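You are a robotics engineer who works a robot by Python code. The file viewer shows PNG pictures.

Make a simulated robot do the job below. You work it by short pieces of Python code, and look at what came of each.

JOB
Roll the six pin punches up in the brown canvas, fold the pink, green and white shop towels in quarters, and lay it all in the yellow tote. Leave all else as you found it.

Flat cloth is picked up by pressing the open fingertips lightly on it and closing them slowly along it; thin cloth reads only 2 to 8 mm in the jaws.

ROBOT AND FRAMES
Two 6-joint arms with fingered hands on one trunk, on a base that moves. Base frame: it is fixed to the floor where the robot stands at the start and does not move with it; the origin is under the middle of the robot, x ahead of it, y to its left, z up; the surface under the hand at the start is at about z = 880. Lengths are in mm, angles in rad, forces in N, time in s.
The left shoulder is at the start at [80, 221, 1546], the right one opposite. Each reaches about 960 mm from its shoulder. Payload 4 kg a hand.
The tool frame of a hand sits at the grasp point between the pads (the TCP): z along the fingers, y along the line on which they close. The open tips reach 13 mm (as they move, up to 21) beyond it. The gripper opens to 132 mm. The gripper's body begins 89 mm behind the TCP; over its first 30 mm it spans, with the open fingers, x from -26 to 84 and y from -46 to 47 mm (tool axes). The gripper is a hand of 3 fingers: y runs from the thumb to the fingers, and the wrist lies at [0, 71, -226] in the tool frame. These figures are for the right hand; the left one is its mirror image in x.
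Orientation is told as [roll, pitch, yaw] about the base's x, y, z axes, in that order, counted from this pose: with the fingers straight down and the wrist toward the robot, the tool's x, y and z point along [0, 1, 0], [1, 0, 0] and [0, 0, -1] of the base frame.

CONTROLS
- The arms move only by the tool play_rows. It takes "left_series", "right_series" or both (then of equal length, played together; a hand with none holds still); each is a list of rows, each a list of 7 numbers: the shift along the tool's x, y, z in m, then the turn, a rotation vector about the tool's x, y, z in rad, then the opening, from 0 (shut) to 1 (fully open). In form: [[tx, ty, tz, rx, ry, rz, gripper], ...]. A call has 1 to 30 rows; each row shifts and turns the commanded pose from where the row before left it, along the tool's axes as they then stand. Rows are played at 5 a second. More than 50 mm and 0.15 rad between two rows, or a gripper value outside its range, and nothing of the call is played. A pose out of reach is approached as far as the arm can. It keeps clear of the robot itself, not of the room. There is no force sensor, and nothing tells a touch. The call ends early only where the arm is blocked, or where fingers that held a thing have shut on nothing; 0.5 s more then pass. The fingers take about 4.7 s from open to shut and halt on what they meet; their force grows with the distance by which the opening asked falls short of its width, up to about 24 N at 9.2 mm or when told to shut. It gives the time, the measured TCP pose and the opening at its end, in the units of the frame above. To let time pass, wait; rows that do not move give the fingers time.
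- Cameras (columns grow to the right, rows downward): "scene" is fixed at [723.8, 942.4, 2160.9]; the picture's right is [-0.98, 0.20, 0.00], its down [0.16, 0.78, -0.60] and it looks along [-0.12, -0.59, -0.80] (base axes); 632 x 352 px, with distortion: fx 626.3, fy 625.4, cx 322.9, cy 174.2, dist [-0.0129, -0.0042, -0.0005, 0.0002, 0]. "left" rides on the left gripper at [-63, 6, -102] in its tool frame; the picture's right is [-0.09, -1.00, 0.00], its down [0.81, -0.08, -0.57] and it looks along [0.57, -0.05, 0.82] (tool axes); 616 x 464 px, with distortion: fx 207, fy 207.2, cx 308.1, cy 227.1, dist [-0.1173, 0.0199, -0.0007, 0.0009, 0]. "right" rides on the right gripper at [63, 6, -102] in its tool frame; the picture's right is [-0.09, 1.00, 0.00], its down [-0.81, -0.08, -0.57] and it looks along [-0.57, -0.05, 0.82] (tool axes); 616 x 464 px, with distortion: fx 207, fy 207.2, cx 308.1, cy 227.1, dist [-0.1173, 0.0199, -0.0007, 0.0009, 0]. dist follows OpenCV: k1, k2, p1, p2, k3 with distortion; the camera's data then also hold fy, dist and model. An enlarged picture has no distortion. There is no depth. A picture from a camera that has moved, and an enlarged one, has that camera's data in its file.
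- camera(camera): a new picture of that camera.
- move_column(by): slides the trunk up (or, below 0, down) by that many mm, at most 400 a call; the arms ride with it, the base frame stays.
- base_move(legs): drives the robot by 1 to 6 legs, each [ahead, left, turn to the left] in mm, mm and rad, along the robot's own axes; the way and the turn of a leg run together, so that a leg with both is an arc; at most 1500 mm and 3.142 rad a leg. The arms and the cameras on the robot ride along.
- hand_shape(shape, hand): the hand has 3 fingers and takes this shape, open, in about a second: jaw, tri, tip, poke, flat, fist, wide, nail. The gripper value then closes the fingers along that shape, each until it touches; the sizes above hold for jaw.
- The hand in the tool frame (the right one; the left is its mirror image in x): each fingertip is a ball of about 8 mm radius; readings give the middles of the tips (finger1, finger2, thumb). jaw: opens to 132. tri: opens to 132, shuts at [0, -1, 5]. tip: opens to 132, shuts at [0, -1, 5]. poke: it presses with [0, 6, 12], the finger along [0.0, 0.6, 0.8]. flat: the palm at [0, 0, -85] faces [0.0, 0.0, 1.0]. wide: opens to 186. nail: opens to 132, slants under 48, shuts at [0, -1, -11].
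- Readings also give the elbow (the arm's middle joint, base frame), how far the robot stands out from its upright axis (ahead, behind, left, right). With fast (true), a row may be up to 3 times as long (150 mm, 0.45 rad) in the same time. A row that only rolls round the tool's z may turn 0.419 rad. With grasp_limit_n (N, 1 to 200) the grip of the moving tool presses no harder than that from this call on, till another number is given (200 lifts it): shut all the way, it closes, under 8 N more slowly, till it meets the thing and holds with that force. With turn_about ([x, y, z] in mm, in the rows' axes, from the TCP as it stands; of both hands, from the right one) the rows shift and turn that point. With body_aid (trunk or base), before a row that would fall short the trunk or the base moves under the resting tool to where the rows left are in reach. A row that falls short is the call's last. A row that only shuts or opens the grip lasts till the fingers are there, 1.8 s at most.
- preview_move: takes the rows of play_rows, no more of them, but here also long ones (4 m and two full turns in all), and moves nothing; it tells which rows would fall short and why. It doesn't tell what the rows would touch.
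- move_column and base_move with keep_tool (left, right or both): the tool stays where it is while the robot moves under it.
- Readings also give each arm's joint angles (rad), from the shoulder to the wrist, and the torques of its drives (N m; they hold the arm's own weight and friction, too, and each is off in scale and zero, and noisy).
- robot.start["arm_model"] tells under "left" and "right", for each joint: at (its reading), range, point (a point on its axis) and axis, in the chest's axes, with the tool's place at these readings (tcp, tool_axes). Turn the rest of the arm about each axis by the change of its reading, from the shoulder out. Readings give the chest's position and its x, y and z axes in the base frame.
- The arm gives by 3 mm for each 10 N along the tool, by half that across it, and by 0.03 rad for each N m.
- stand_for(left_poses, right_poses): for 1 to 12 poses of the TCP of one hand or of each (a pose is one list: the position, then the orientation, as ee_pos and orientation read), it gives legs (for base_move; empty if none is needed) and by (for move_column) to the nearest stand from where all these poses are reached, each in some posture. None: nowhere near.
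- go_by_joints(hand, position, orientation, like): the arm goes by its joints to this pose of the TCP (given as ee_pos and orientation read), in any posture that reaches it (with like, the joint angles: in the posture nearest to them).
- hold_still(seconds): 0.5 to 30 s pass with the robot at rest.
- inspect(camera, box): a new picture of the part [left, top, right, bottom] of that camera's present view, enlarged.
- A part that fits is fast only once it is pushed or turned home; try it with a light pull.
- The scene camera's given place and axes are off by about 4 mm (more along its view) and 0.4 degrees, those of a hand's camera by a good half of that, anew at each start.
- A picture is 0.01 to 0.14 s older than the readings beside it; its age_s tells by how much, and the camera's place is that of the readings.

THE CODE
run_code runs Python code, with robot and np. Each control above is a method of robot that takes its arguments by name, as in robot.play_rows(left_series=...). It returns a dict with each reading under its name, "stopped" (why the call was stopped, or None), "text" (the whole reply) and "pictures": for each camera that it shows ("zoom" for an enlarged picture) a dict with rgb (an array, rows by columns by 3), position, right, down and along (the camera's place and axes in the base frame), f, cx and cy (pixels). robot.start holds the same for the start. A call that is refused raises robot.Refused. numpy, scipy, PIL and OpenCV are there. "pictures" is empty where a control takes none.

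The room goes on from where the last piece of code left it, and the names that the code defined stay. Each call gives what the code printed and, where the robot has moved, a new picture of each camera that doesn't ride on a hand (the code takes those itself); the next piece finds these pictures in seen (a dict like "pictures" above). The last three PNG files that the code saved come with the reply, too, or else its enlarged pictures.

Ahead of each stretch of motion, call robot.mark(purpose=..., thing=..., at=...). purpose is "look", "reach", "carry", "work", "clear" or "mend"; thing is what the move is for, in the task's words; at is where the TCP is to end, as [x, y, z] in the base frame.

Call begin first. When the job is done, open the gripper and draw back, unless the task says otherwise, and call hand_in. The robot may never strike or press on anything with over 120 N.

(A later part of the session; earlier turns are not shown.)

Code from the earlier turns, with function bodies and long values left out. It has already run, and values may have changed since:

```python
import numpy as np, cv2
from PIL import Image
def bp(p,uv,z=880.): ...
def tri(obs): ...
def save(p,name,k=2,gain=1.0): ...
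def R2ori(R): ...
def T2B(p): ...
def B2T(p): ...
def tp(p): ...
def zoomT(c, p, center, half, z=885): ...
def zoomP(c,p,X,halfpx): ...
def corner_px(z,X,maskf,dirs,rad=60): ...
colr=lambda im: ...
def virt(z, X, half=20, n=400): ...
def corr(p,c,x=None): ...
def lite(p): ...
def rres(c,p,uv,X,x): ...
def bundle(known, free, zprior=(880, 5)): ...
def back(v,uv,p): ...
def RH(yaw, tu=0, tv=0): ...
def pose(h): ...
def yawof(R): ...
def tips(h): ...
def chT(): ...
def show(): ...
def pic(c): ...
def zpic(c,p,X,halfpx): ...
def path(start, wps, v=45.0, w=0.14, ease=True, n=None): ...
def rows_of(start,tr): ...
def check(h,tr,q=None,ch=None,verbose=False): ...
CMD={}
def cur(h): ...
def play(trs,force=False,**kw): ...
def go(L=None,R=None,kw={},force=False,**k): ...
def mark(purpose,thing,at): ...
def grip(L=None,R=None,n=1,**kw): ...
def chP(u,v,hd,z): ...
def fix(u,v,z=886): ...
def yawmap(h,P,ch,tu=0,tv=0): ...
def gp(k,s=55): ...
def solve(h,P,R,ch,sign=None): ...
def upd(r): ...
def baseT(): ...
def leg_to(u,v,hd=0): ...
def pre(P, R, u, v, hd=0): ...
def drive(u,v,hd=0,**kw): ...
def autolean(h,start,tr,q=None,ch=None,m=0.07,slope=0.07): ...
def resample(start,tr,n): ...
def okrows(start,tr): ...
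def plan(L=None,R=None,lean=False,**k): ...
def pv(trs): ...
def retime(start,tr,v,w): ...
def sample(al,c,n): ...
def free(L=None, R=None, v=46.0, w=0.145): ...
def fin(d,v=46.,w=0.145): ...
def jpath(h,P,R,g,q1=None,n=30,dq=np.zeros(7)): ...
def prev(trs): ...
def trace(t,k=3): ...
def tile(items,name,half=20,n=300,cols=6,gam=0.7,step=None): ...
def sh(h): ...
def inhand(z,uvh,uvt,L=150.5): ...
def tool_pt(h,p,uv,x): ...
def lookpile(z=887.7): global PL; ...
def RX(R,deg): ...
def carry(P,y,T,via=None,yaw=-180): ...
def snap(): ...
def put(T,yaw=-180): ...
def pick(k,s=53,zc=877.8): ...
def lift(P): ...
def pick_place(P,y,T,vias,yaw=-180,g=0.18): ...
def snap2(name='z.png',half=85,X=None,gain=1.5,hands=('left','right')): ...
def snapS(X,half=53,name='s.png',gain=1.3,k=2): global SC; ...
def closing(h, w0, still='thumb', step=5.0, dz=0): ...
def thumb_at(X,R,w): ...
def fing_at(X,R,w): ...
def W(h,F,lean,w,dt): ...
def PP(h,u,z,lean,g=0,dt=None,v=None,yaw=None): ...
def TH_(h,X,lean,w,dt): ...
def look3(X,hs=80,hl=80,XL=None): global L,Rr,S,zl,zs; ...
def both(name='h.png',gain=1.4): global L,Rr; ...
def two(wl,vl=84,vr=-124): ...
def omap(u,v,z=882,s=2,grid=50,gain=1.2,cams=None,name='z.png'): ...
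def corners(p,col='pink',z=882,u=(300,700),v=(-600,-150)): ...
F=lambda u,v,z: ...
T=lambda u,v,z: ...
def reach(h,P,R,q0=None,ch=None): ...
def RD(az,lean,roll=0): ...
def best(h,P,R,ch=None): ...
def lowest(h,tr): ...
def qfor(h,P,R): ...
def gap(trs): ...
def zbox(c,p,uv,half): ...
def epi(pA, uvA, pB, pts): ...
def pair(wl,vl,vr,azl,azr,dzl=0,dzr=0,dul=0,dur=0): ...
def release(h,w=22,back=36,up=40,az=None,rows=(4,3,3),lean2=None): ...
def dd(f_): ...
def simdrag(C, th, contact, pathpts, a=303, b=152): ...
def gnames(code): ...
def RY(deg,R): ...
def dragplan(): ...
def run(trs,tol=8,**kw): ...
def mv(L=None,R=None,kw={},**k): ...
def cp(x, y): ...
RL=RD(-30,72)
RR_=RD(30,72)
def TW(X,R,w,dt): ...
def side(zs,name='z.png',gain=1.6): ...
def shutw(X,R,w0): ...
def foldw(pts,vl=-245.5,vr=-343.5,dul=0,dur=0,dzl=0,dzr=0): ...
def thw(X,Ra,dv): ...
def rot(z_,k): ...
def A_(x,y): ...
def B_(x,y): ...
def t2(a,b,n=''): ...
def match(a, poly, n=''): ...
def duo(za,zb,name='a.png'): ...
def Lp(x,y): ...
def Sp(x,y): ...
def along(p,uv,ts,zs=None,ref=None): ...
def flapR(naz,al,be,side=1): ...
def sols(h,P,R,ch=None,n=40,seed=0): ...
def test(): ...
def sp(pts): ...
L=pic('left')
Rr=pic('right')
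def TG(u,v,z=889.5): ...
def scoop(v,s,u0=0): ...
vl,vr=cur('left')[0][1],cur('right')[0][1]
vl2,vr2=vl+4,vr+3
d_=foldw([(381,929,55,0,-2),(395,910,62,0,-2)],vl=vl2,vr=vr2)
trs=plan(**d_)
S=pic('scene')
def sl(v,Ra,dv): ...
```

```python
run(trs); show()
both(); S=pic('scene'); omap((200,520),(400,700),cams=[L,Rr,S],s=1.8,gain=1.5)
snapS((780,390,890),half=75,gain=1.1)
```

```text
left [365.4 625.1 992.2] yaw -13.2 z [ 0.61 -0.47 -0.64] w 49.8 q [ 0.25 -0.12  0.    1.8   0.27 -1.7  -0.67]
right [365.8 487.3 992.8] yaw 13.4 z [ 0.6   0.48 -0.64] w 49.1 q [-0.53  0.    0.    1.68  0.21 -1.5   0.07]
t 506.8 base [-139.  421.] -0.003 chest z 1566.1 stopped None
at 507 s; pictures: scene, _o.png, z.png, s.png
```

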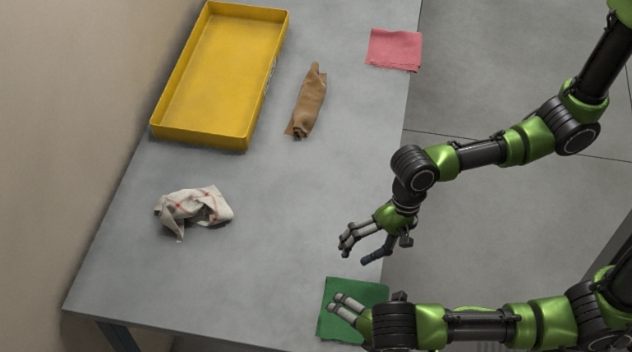

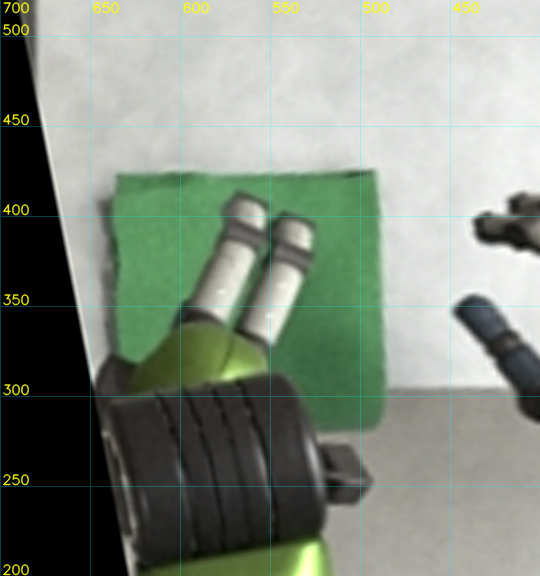

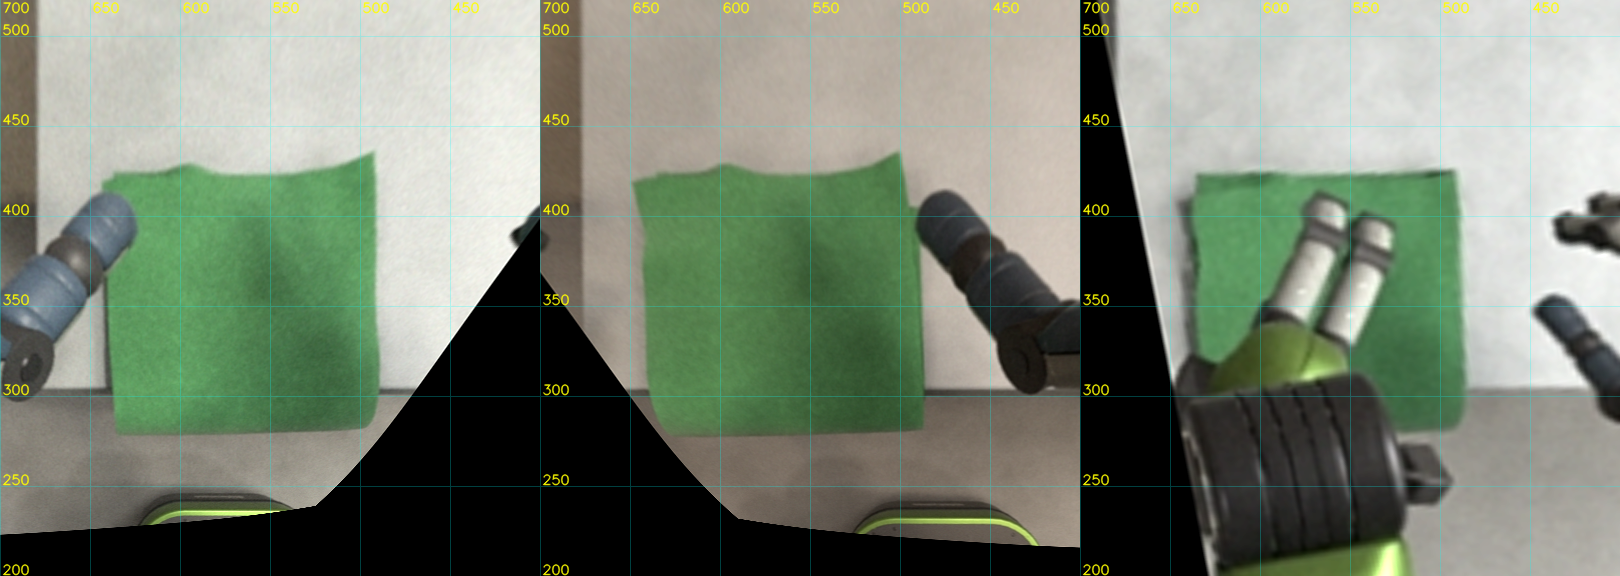

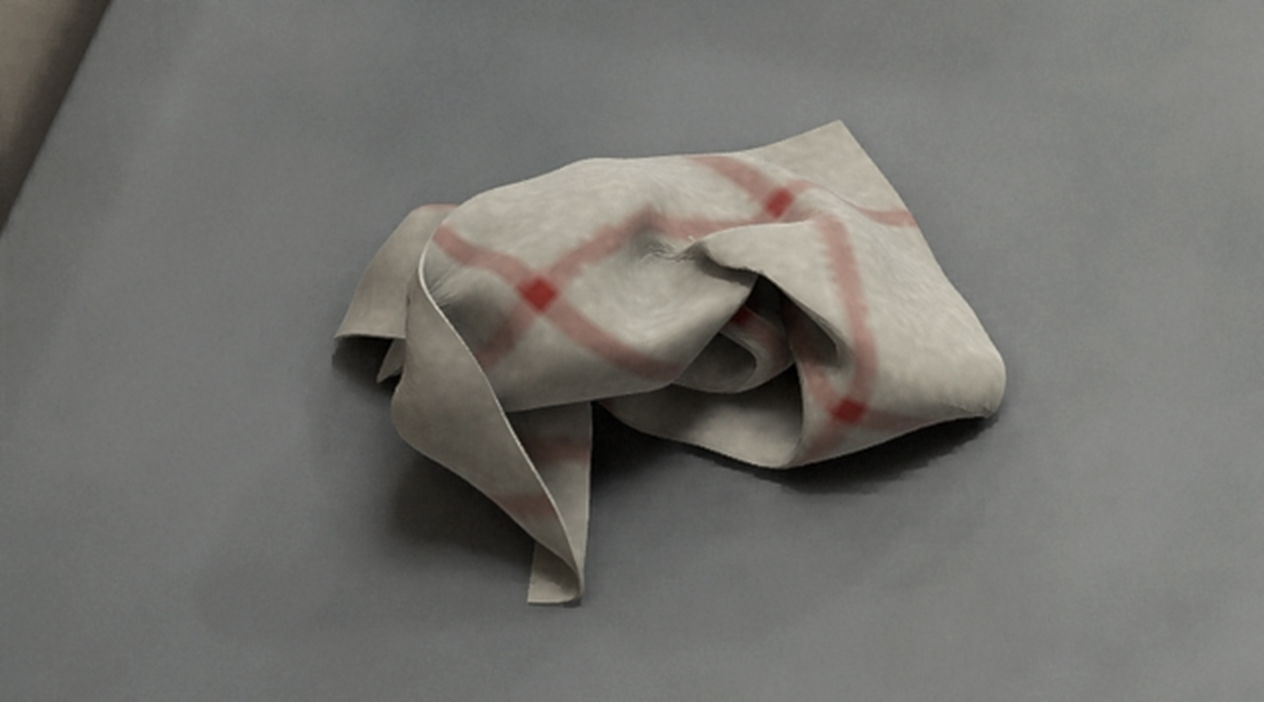

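```python
dd(drive); dd(leg_to); print(baseT())
def drive2(pts_):
    u0,v0,hd=baseT(); legs=[]
    for u,v in pts_:
        du,dv=u-u0,v-v0; c,s_=np.cos(hd),np.sin(hd)
        legs.append([c*du+s_*dv,-s_*du+c*dv,0.0]); u0,v0=u,v
    r=upd(robot.base_move(legs=legs)); CMD.clear(); return r
```

```text
== drive
upd + NULL robot base_move () 'legs' leg_to + NULL u, v hd CALL3 BUILD_LIST1 BUILD_MAP1 kw DICT_MERGE1 CALL_FUNCTION_EX1 CALL1 r CMD clear + NULL|self CALL0 POP_TOP r RETURN_VALUE
== leg_to
baseT + NULL CALL0 UNPACK_SEQUENCE2 p, h np array + NULL|self u, v BUILD_LIST2 CALL1 p - d np cos + NULL|self h CALL1 np sin + NULL|self h CALL1 s, c np array + NULL|self c, d 0 BINARY_SUBSCR * s, d 1 BINARY_SUBSCR * + s UNARY_NEGATIVE d 0 BINARY_SUBSCR * c, d 1 BINARY_SUBSCR * + BUILD_LIST2 CALL1 d, hd h - th abs + NULL th CALL1 0.0001 bool(>) to L1 np sin + NULL|self th CALL1 th / 1 np cos + NULL|self th CALL1 - th / b, a np linalg solve + NULL|self a, b UNARY_NEGATIVE BUILD_LIST2 b, a BUILD_LIST2 BUILD_LIST2 d CALL2 d float + NULL d 0 BINARY_SUBSCR CALL1 float + NULL d 1 BINARY_SUBSCR CALL1 float + NULL th CALL1 BUILD_LIST3 RETURN_VALUE
(array([-138.52515236,  421.29542149]), np.float64(-0.0032052461139758792))
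at 507 s; pictures: none, as the robot has not moved
```

```python
def drive2(pts_):
    (u0,v0),hd=baseT(); legs=[]
    for u,v in pts_:
        du,dv=u-u0,v-v0; c,s_=np.cos(hd),np.sin(hd)
        legs.append([float(c*du+s_*dv),float(-s_*du+c*dv),0.0]); u0,v0=u,v
    r=upd(robot.base_move(legs=legs)); CMD.clear(); return r
mark('reach','white shop towel',(610,340,992))
drive2([(-20,280),(105,270)]); show()
both(); S=pic('scene')
za=zpic('left',L,(760,380,900),75); zb=zpic('right',Rr,(760,370,900),75)
Image.fromarray(np.clip(rot(za,-1)*1.3,0,255).astype(np.uint8)).resize((928,1232),Image.LANCZOS).save('a.png')
Image.fromarray(np.clip(rot(zb,1)*1.4,0,255).astype(np.uint8)).resize((928,1232),Image.LANCZOS).save('b.png')
```

```text
left [604.6 470.5 993.2] yaw -13.3 z [ 0.61 -0.47 -0.64] w 49.8 q [ 0.25 -0.12  0.    1.8   0.27 -1.7  -0.67]
right [604.2 332.1 993.8] yaw 13.3 z [ 0.61  0.48 -0.64] w 49.1 q [-0.53 -0.    0.    1.68  0.21 -1.5   0.07]
t 510.1 base [106. 268.] -0.005 chest z 1566.1 stopped None
at 510 s; pictures: scene, h.png, a.png, b.png
```

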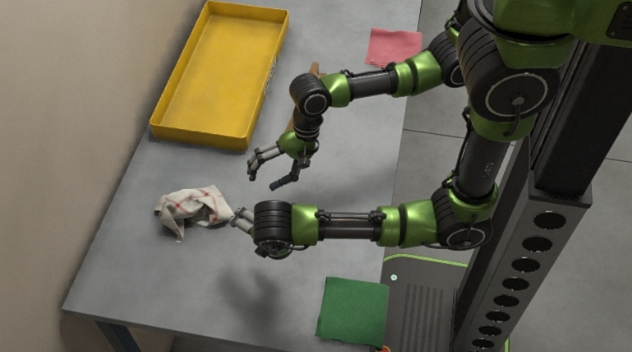

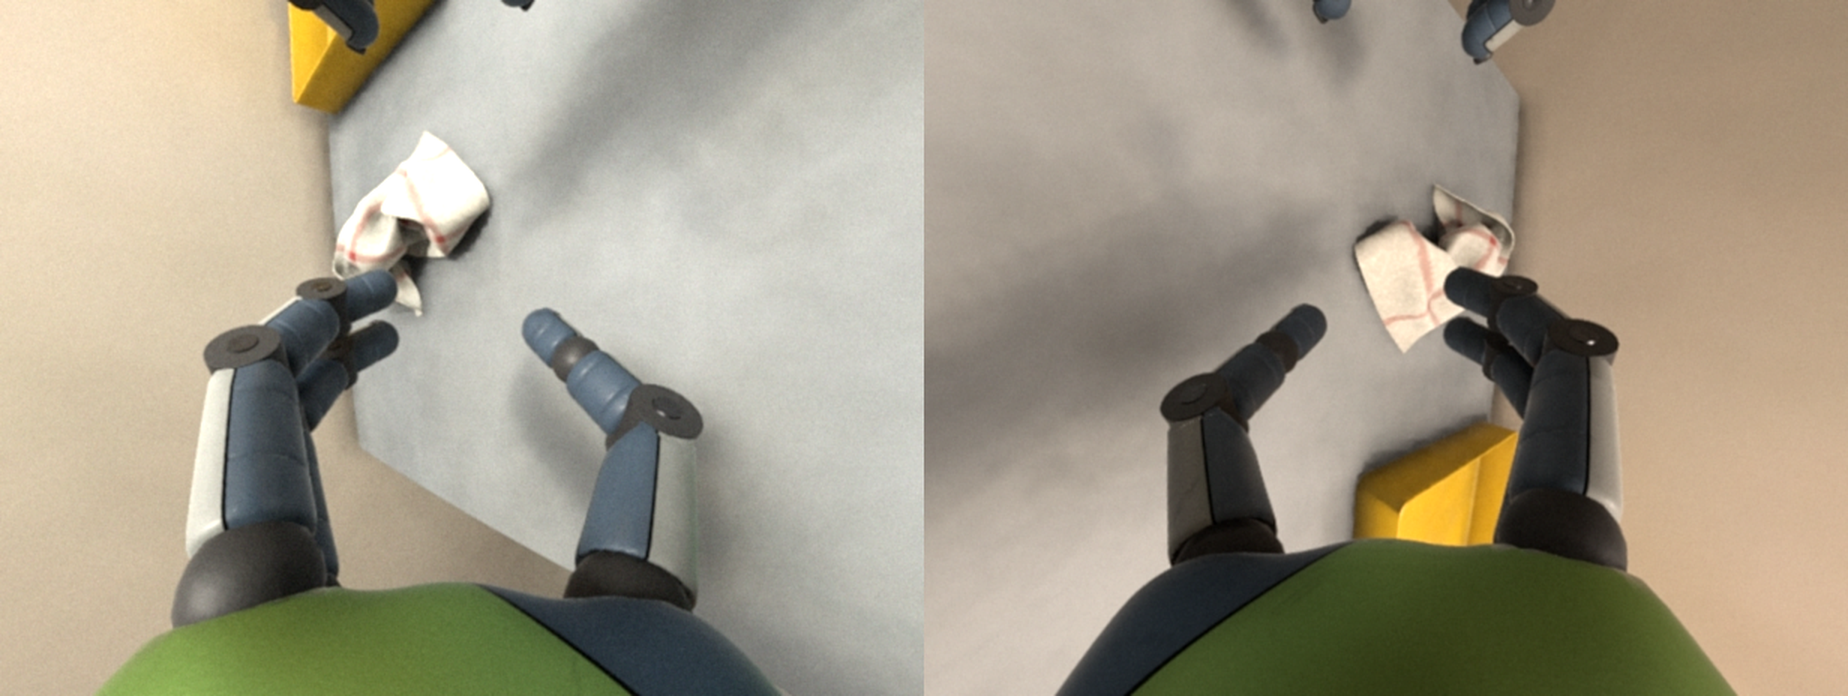

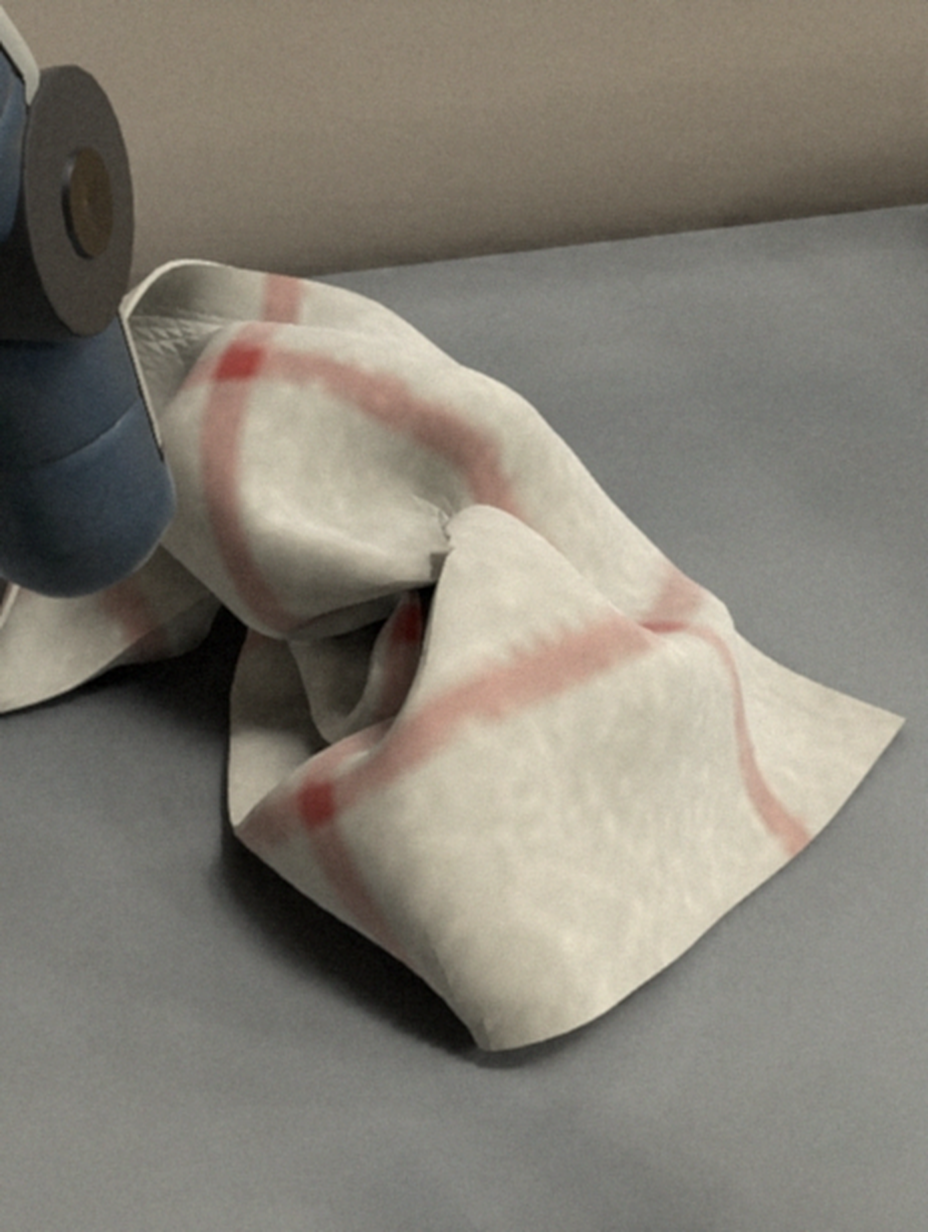

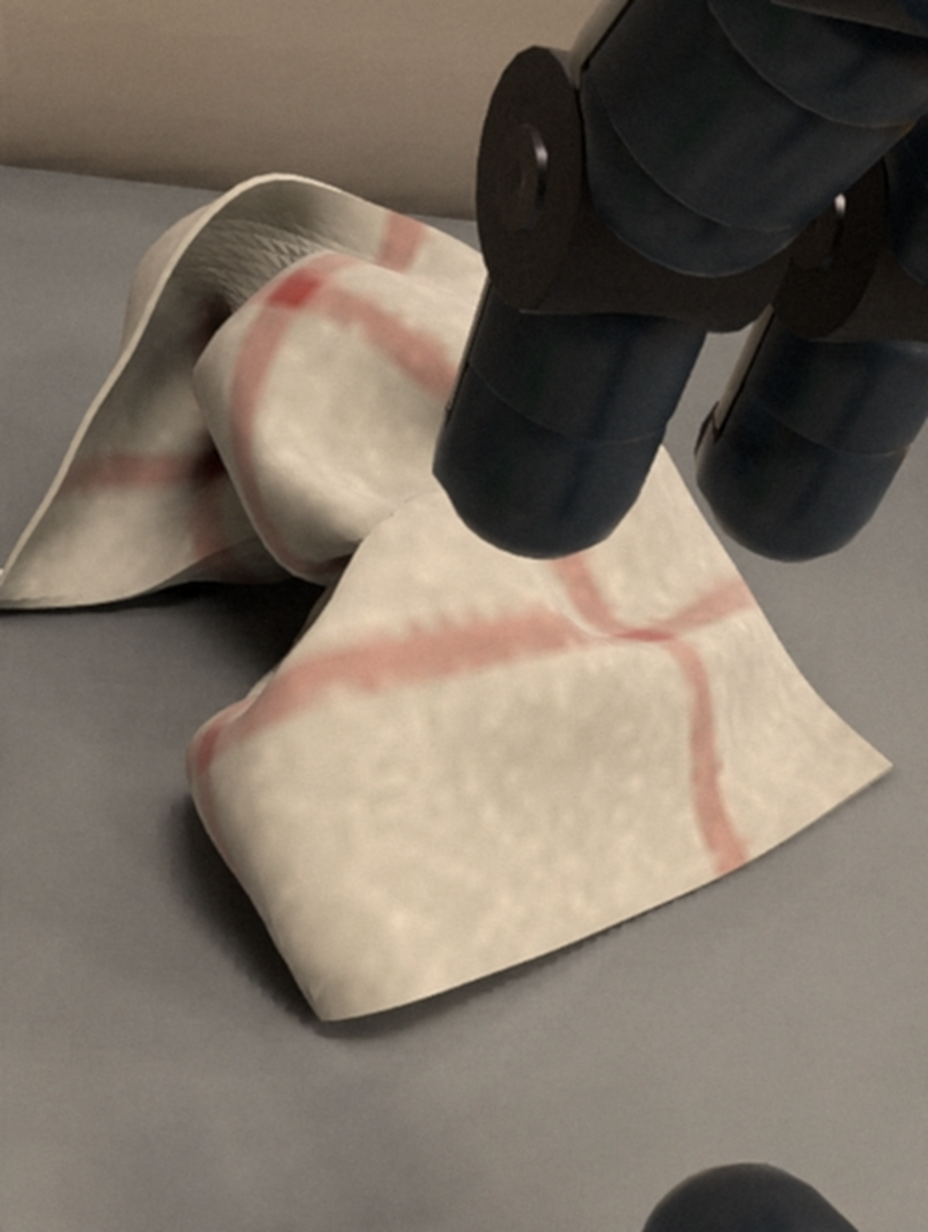

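```python
t2((905,720),(893,765),'tip'); t2((800,850),(735,868),'stripe@hem'); t2((483,1050),(326,1020),'hem fold')
hem=[(893,765),(820,820),(735,868),(620,925),(480,980),(326,1020)]
for a in ((860,780),(740,900),(660,978),(580,1028)): match(a,hem,'hem')
hem2=[(893,765),(820,695),(780,650),(745,590),(700,510)]
for a in ((850,697),(790,668),(735,630)): match(a,hem2,'hem2')
t2((240,360),(293,293),'cross top'); t2((316,805),(208,750),'cross near')
zs=zpic('scene',S,(780,390,890),75); 
za2=zpic('left',L,(790,460,895),35)
Image.fromarray(np.clip(rot(za2,-1)*1.3,0,255).astype(np.uint8)).resize((696,924),Image.LANCZOS).save('a.png')
zb2=zpic('right',Rr,(790,460,895),30)
Image.fromarray(np.clip(rot(zb2,1)*1.4,0,255).astype(np.uint8)).resize((696,924),Image.LANCZOS).save('b.png')
```

```text
tip [756.8 289.2 875.6] 0.7
stripe@hem [724.5 320.8 874.8] 0.7
hem fold [681.8 386.6 876.1] 0.3
hem [739.7 304.5 875.7] 0.0 [820. 820.]
hem [709.9 337.  877.2] 0.0 [644. 913.]
hem [685.1 360.6 886.2] 0.1 [492. 975.]
hem [671.7 377.9 891.6] 0.1 [ 364. 1010.]
hem2 [769.5 292.1 871.1] 0.1 [872. 745.]
hem2 [778.  300.4 873.3] 0.1 [832. 707.]
hem2 [785.1 309.6 878.6] 0.1 [792. 663.]
cross top [798.3 409.2 942.2] 0.1
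cross near [713.3 408.9 903.9] 0.3
at 510 s; pictures: a.png, b.png
```

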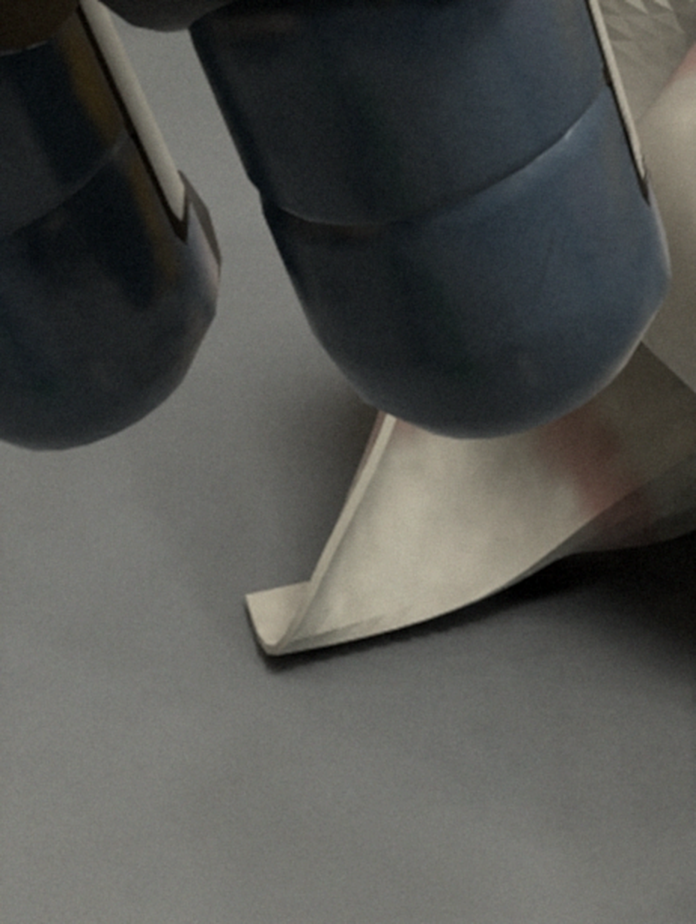

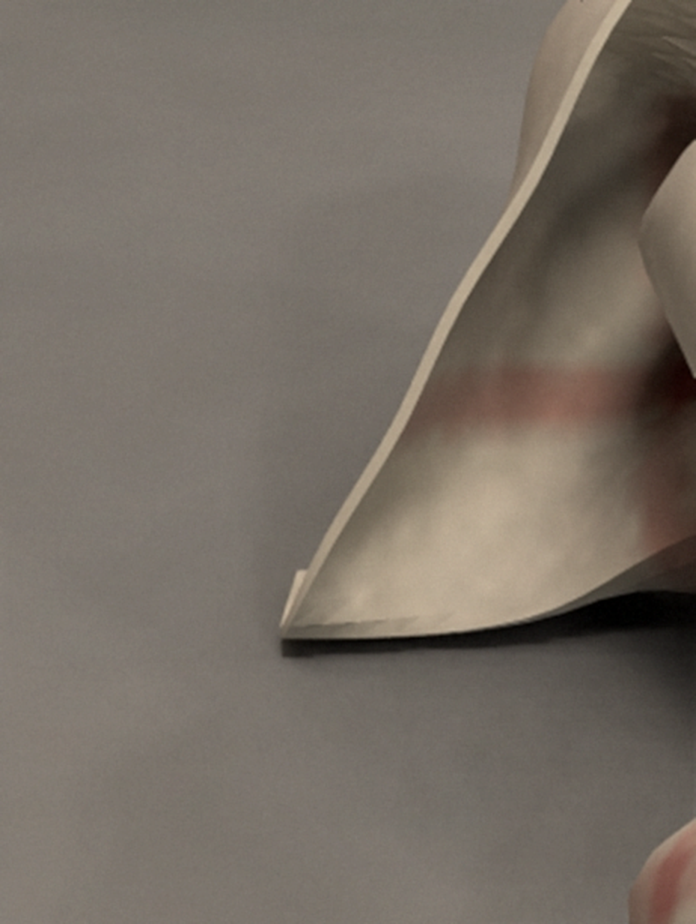

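```python
print('tip',bp(*A_(905,720),882).round(1),bp(*B_(893,765),882).round(1),bp(*Sp(841,121),882).round(1))
print('stripe',bp(*A_(800,850),882).round(1),bp(*B_(735,868),882).round(1),bp(*Sp(912,218),882).round(1))
hs=sp([(841,121),(880,170),(912,218),(945,275),(975,320),(998,352),(1005,385),(995,414)])
for b in ((620,925),(550,953),(480,980),(420,1000),(364,1013),(326,1020)): print(b,epi(zb,B_(*b)[1],zs,hs))
for a in ((740,900),(660,978),(620,1005),(580,1028),(530,1045),(483,1050)): print(a,epi(za,A_(*a)[1],zs,hs))
print(tri([A_(316,805),Sp(847,410)]),tri([A_(480,505),Sp(700,243)]))
```

```text
tip [748.1 295.2 882. ] [750.3 290.6 882. ] [750.1 293.3 882. ]
stripe [716.  326.3 882. ] [718.1 321.4 882. ] [719.  323.5 882. ]
(620, 925) (array([703.7, 341. , 880.3]), np.float64(0.3))
(550, 953) (array([693.7, 352.1, 883. ]), np.float64(0.1))
(480, 980) (array([684.4, 362.4, 885.7]), np.float64(0.1))
(420, 1000) (array([678. , 370.8, 887.3]), np.float64(0.2))
(364, 1013) (array([674.1, 378.5, 888.1]), np.float64(0.2))
(326, 1020) (array([674.9, 384.6, 884.8]), np.float64(0.0))
(740, 900) (array([704.3, 340.6, 882.8]), np.float64(0.3))
(660, 978) (array([686.9, 359.6, 884.4]), np.float64(0.1))
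(620, 1005) (array([678.7, 369.1, 888. ]), np.float64(0.1))
(580, 1028) (array([675.5, 375.7, 887. ]), np.float64(0.1))
(530, 1045) (array([675. , 382.7, 884.2]), np.float64(0.1))
(483, 1050) (array([673.6, 390.2, 885.4]), np.float64(4.2))
(array([709.53705853, 409.00638647, 907.71824013]), [np.float64(1.2239508369191623), np.float64(1.2239508369193144)]) (array([761.30146317, 373.36407764, 927.95783414]), [np.float64(0.15473341367990756), np.float64(0.1547334136799084)])
at 510 s; pictures: none, as the robot has not moved
```

```python
hs=sp([(580,600),(582,575),(570,535),(553,500),(525,455),(500,405),(480,365),(455,335),(432,300),(421,270),(428,240),(450,212)])
def B2(x,y): return (615-(y/1.5-0.17),x/1.5-0.17)
def A2(x,y): return (y/1.5-0.17,463-(x/1.5-0.17))
for b in ((286,634),(312,580),(340,535),(372,478),(400,425),(432,360),(465,295),(545,165)): print(b,epi(zb2,B2(*b),zs,hs))
lo=sp([(581,600),(586,540),(590,470),(592,403)])
for b in ((350,637),(430,635),(520,622),(600,590),(690,540)): print('low',b,epi(zb2,B2(*b),zs,lo))
print(tri([(za2,A2(246,596)),Sp(528,601)]), tri([(zb2,B2(297,571)),Sp(528,601)]))
zs2=zpic('scene',S,(800,440,895),53); save(zs2,'s.png',k=2,gain=1.2)
```

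```text
(286, 634) (array([774. , 466.2, 883.6]), np.float64(0.1))
(312, 580) (array([774.6, 462.2, 890.7]), np.float64(0.3))
(340, 535) (array([776.4, 458.9, 895.7]), np.float64(0.1))
(372, 478) (array([779.2, 455.4, 901.3]), np.float64(0.2))
(400, 425) (array([782. , 452.4, 906.5]), np.float64(0.1))
(432, 360) (array([785.9, 449.2, 912.4]), np.float64(0.4))
(465, 295) (array([790.4, 446.2, 918. ]), np.float64(0.4))
(545, 165) (array([798.1, 438.3, 929.8]), np.float64(0.2))
low (350, 637) (array([775.2, 459.9, 883. ]), np.float64(0.3))
low (430, 635) (array([777.6, 452.3, 882.5]), np.float64(0.3))
low (520, 622) (array([779.7, 443. , 883.9]), np.float64(0.1))
low (600, 590) (array([781.4, 434.3, 888. ]), np.float64(0.1))
low (690, 540) (array([783.1, 424.2, 894.6]), np.float64(0.2))
(array([787.92792111, 471.58724202, 881.39083527]), [np.float64(0.6612337643967298), np.float64(0.6612337643969771)]) (array([788.72912308, 470.48010496, 881.11311546]), [np.float64(0.344636626076133), np.float64(0.3446366260762955)])
at 510 s; pictures: s.png
```

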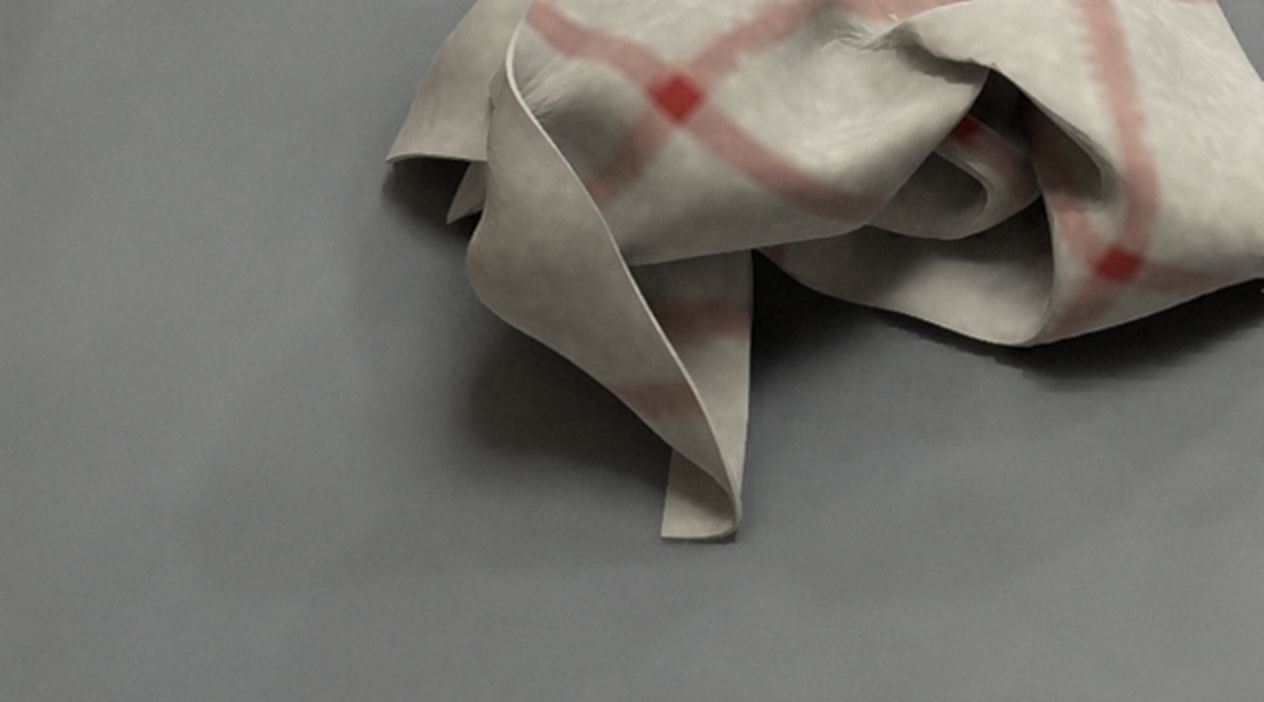

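```python
mark('reach','white shop towel',thumb_at((762,343,888.7),RD(8,42),96))
wl=[TW((700,380,965),RD(-8,46),80,-3.3),TW((755,345,925),RD(8,42),96,-2.5),TW((762,343,898),RD(8,42),96,-1.5),TW((762,343,888.7),RD(8,42),96,-1.4)]
wr=[((540,190,1005),RD(25,58),0.4,-3.6),((500,110,1005),RD(22,66),0.42,-2.4),(None,None,None,-2.7)]
trs=plan(L=wl,R=wr); print(gap(trs),[check(h_,trs[h_]) for h_ in trs]); assert gap(trs)>35
run(trs); show(); print(tips('left').round(1))
mark('work','white shop towel',thumb_at((585,240,888.7),RD(-35,38),90))
trs=plan(L=[TW((725,320,888.7),RD(-6,42),96,-2.5),TW((655,275,888.7),RD(-24,40),96,-3.5),TW((585,245,888.7),RD(-35,40),96,-3.2)],R=[(None,None,None,-3)]); print(gap(trs)); assert gap(trs)>35
run(trs); show(); print(tips('left').round(1))
both(gain=1.1)
```

```text
73 [{'err': np.float64(0.0), 'jump': np.float64(0.22), 'margin': np.float64(0.35), 'q': array([-0.27,  0.51,  0.  ,  0.83, -0.01, -1.31,  0.42])}, {'err': np.float64(0.0), 'jump': np.float64(0.15), 'margin': np.float64(0.5), 'q': array([-0.02, -0.6 ,  0.  ,  2.06,  0.19, -1.05, -0.43])}]
left [802.  347.1 930.9] yaw 8.0 z [ 0.66  0.09 -0.75] w 95.2 q [-0.28  0.5   0.    0.86 -0.01 -1.33  0.42]
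right [ 502.   109.8 1004.2] yaw 21.4 z [ 0.85  0.34 -0.41] w 53.9 q [-0.01 -0.61  0.    2.07  0.19 -1.05 -0.43]
t 513.7 base [106. 268.] -0.005 chest z 1566.1 stopped None
[[848.7 340.9 963.6]
 [845.6 365.  963.6]
 [763.7 341.9 890.9]]
64
left [620.6 220.7 930.6] yaw -35.3 z [ 0.53 -0.37 -0.77] w 97.0 q [-0.53  0.1   0.    1.44 -0.   -1.54 -0.08]
right [ 501.9  109.9 1004.3] yaw 21.4 z [ 0.85  0.34 -0.41] w 53.9 q [-0.01 -0.61  0.    2.07  0.19 -1.05 -0.43]
t 516.6 base [106. 268.] -0.005 chest z 1566.1 stopped None
[[651.3 183.6 961.9]
 [665.5 203.3 962. ]
 [587.4 243.8 891.3]]
at 517 s; pictures: scene, h.png
```

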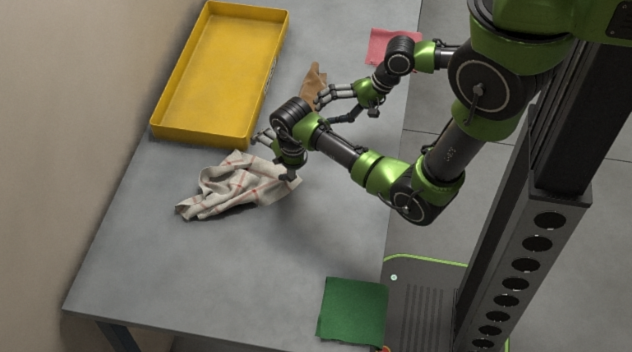

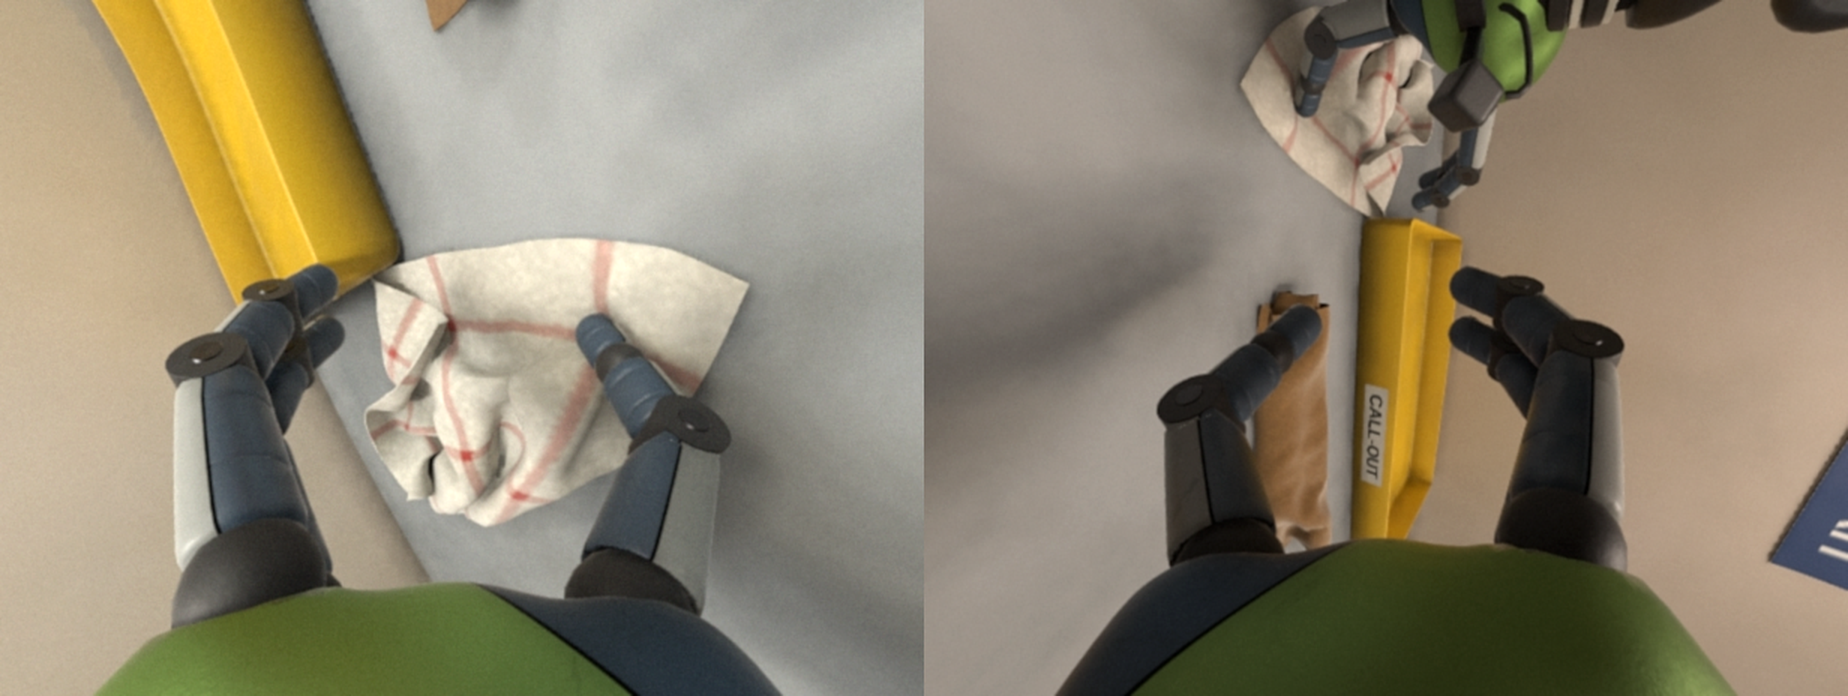

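```python
mark('work','white shop towel',(375,225,930))
drive(-139,275,0); show(); print(tips('left').round(1))
both(gain=1.1); S=pic('scene'); omap((250,750),(60,480),cams=[L,S],s=1.6,gain=1.1)
```

```text
left [371.9 229.3 930.2] yaw -35.2 z [ 0.52 -0.36 -0.77] w 97.0 q [-0.53  0.1   0.    1.44 -0.   -1.55 -0.08]
right [ 252.9  118.  1004.5] yaw 21.6 z [ 0.85  0.34 -0.41] w 53.9 q [-0.01 -0.61  0.    2.07  0.19 -1.04 -0.43]
t 518.9 base [-145.  272.] -0.003 chest z 1566.0 stopped None
[[402.7 192.1 961.3]
 [416.9 211.9 961.3]
 [338.5 252.5 891.1]]
at 519 s; pictures: scene, h.png, _o.png, z.png
```

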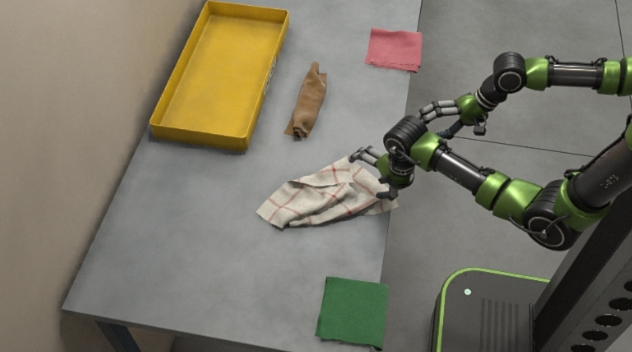

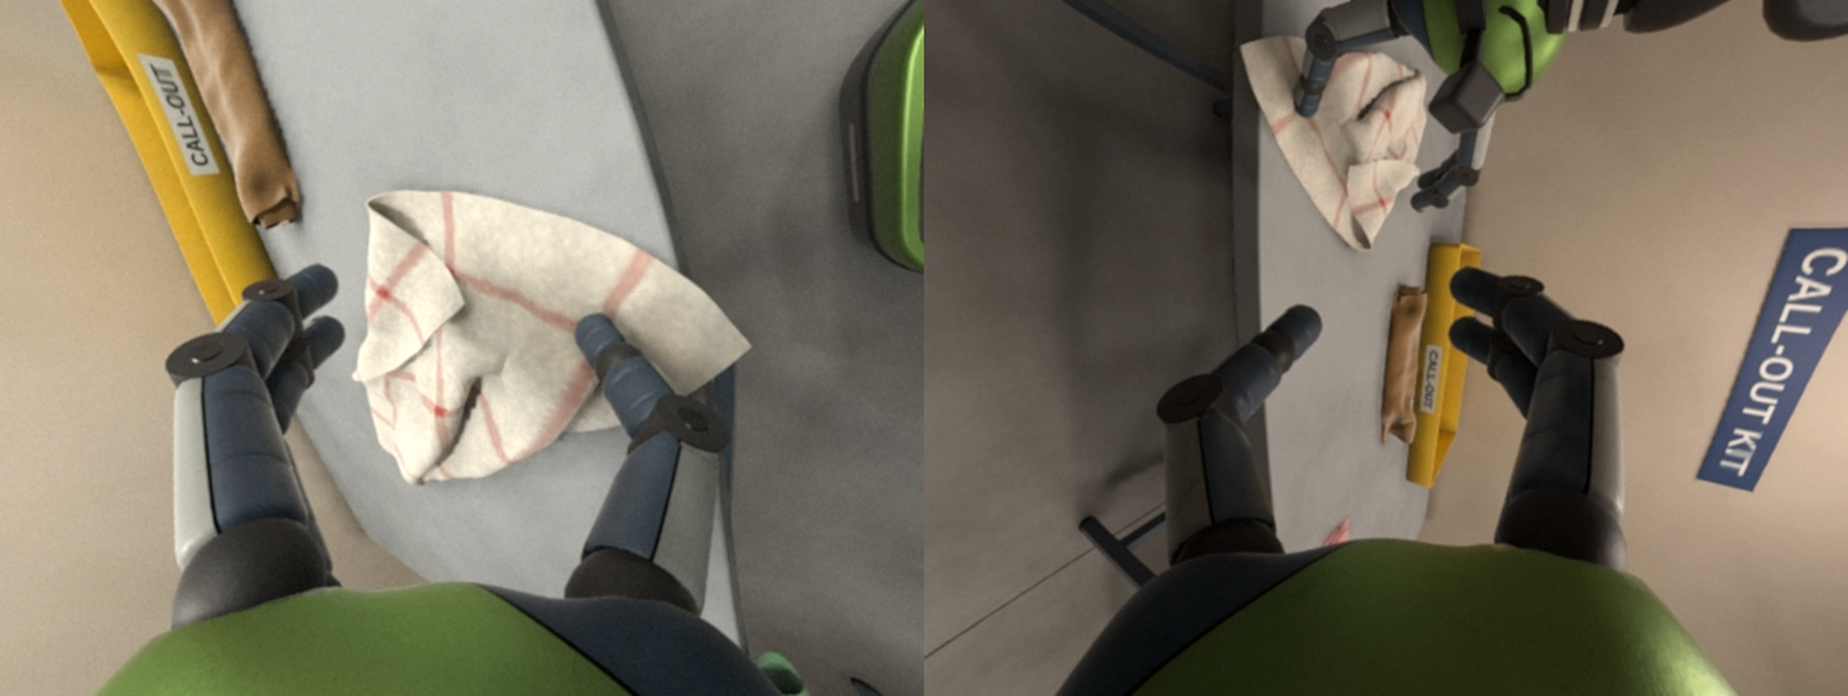

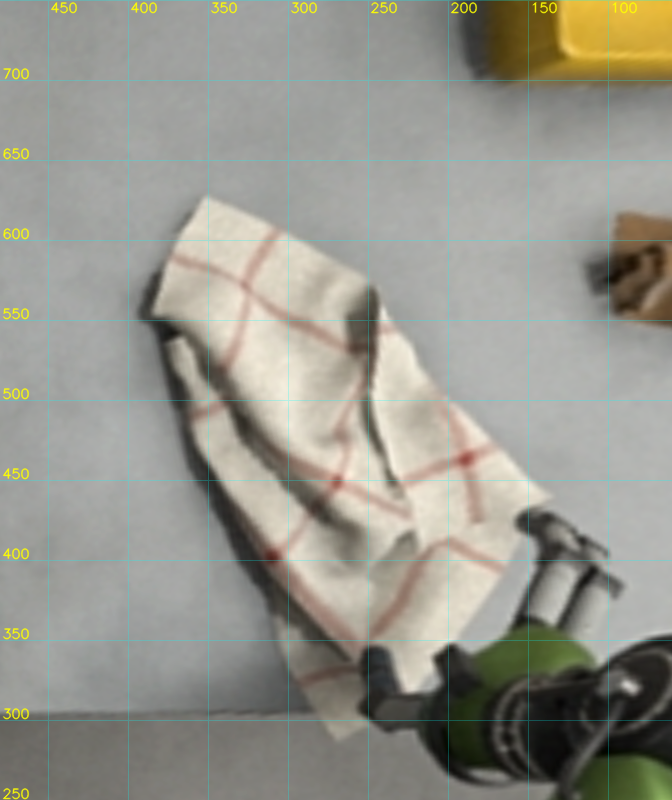

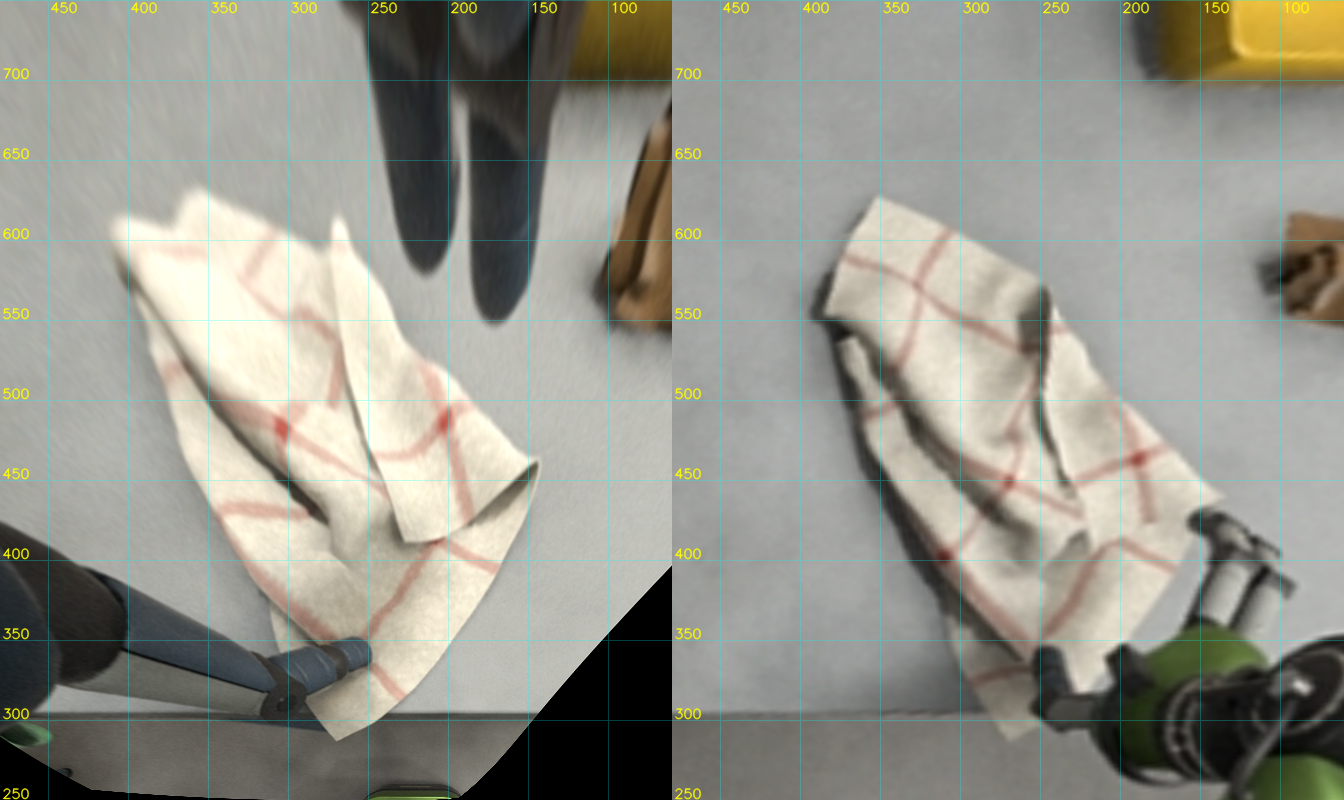

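```python
mark('work','white shop towel',thumb_at((314,205,888.7),RD(-12,40),96))
wl=[TW((330,228,888.7),RD(-24,40),96,-2),TW((314,205,888.7),RD(-12,40),96,-2),TW((314,205,888.7),RD(-12,40),96,-.6),TW((312,215,925),RD(-14,44),84,-1.6),((345,330,1005),RD(-22,62),0.45,-3.4),((335,385,1025),RD(-25,76),0.3,-2.4)]
wr=[((238,55,960),RD(16,70),0.42,-2),((235,55,915),RD(12,74),0.42,-2),(None,None,None,-3),((236,130,880),RD(8,80),0.4,-2.6),TW((240,192,838),RD(5,82),52,-2.4)]
trs=plan(L=wl,R=wr); print(gap(trs),[check(h_,trs[h_]) for h_ in trs]); assert gap(trs)>30
run(trs); show()
both(gain=1.1); S=pic('scene'); omap((230,650),(60,420),cams=[L,S],s=1.6,gain=1.1)
zs=zpic('scene',S,(300,200,875),55); save(zs,'s.png',k=2,gain=1.2)
```

```text
68 [{'err': np.float64(0.0), 'jump': np.float64(0.18), 'margin': np.float64(0.46), 'q': array([-0.09, -0.42,  0.  ,  1.93,  0.25, -0.92, -0.44])}, {'err': np.float64(0.0), 'jump': np.float64(1.02), 'margin': np.float64(0.54), 'q': array([-0.92, -0.37,  0.  ,  1.32, -0.96, -0.65,  1.53])}]
right hand would fall short: row 2 (row 2: the arm would meet the robot's body; short by 23.0 mm and 0.052 rad; another posture of the arm reaches the last pose; with body_aid the robot looks for a place from which the rows are in reach)
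left fingertips at the last pose, as now bent (base frame): [[462.0, 205.0, 1077.0], [479.0, 221.0, 1077.0], [451.0, 235.0, 968.0]]
right fingertips at the last pose, as now bent (base frame): [[309.0, 94.0, 907.0], [302.0, 71.0, 907.0], [295.0, 85.0, 836.0]]
Traceback (most recent call last):
  File "code218", line 5, in <module>
    run(trs); show()
    ~~~^^^^^
  File "code160", line 2, in run
    if not prev(trs): raise RuntimeError('preview failed')
                      ^^^^^^^^^^^^^^^^^^^^^^^^^^^^^^^^^^^^
RuntimeError: preview failed
at 519 s; pictures: scene
```

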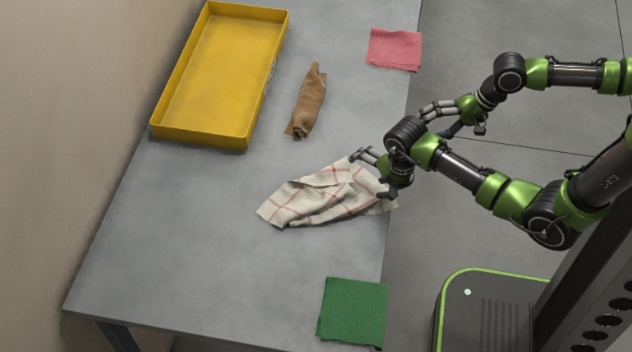

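```python
wr=[((283,62,990),RD(16,60),0.42,-2),((285,52,975),RD(14,58),0.42,-2),(None,None,None,-3),((256,125,915),RD(14,68),0.4,-2.6),TW((244,188,838),RD(12,78),52,-2.4)]
trs=plan(L=wl,R=wr); print(gap(trs),[check(h_,trs[h_]) for h_ in trs]); assert gap(trs)>30
for P_,R_,g_ in trs['right']: print((P_+R_@[0,-(g_*66+8.7),4.2]).round(),end='')
run(trs); show()
both(gain=1.1); S=pic('scene'); omap((230,650),(60,420),cams=[L,S],s=1.6,gain=1.1)
zs=zpic('scene',S,(300,200,875),55); save(zs,'s.png',k=2,gain=1.2)
```

```text
48 [{'err': np.float64(0.0), 'jump': np.float64(0.2), 'margin': np.float64(0.45), 'q': array([-0.09, -0.42,  0.  ,  1.93,  0.25, -0.92, -0.44])}, {'err': np.float64(0.0), 'jump': np.float64(0.5), 'margin': np.float64(0.53), 'q': array([-0.72, -0.42,  0.  ,  1.41, -0.68, -0.49,  1.03])}]
[261.  78. 963.][269.  58. 956.][270.  51. 947.][270.  48. 942.][270.  48. 942.][270.  48. 942.][270.  48. 942.][264.  66. 926.][251. 103. 896.][246. 134. 873.][244. 161. 854.][244. 188. 838.]left [ 335.7  385.5 1024.9] yaw -24.9 z [ 0.88 -0.41 -0.24] w 39.5 q [-0.1  -0.44  0.    1.94  0.24 -0.92 -0.42]
right [248.  188.6 872.6] yaw 11.3 z [ 0.96  0.2  -0.21] w 52.5 q [-0.72 -0.42  0.    1.41 -0.7  -0.48  1.05]
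t 522.5 base [-145.  272.] -0.003 chest z 1566.1 stopped None
at 523 s; pictures: scene, _o.png, z.png, s.png
```

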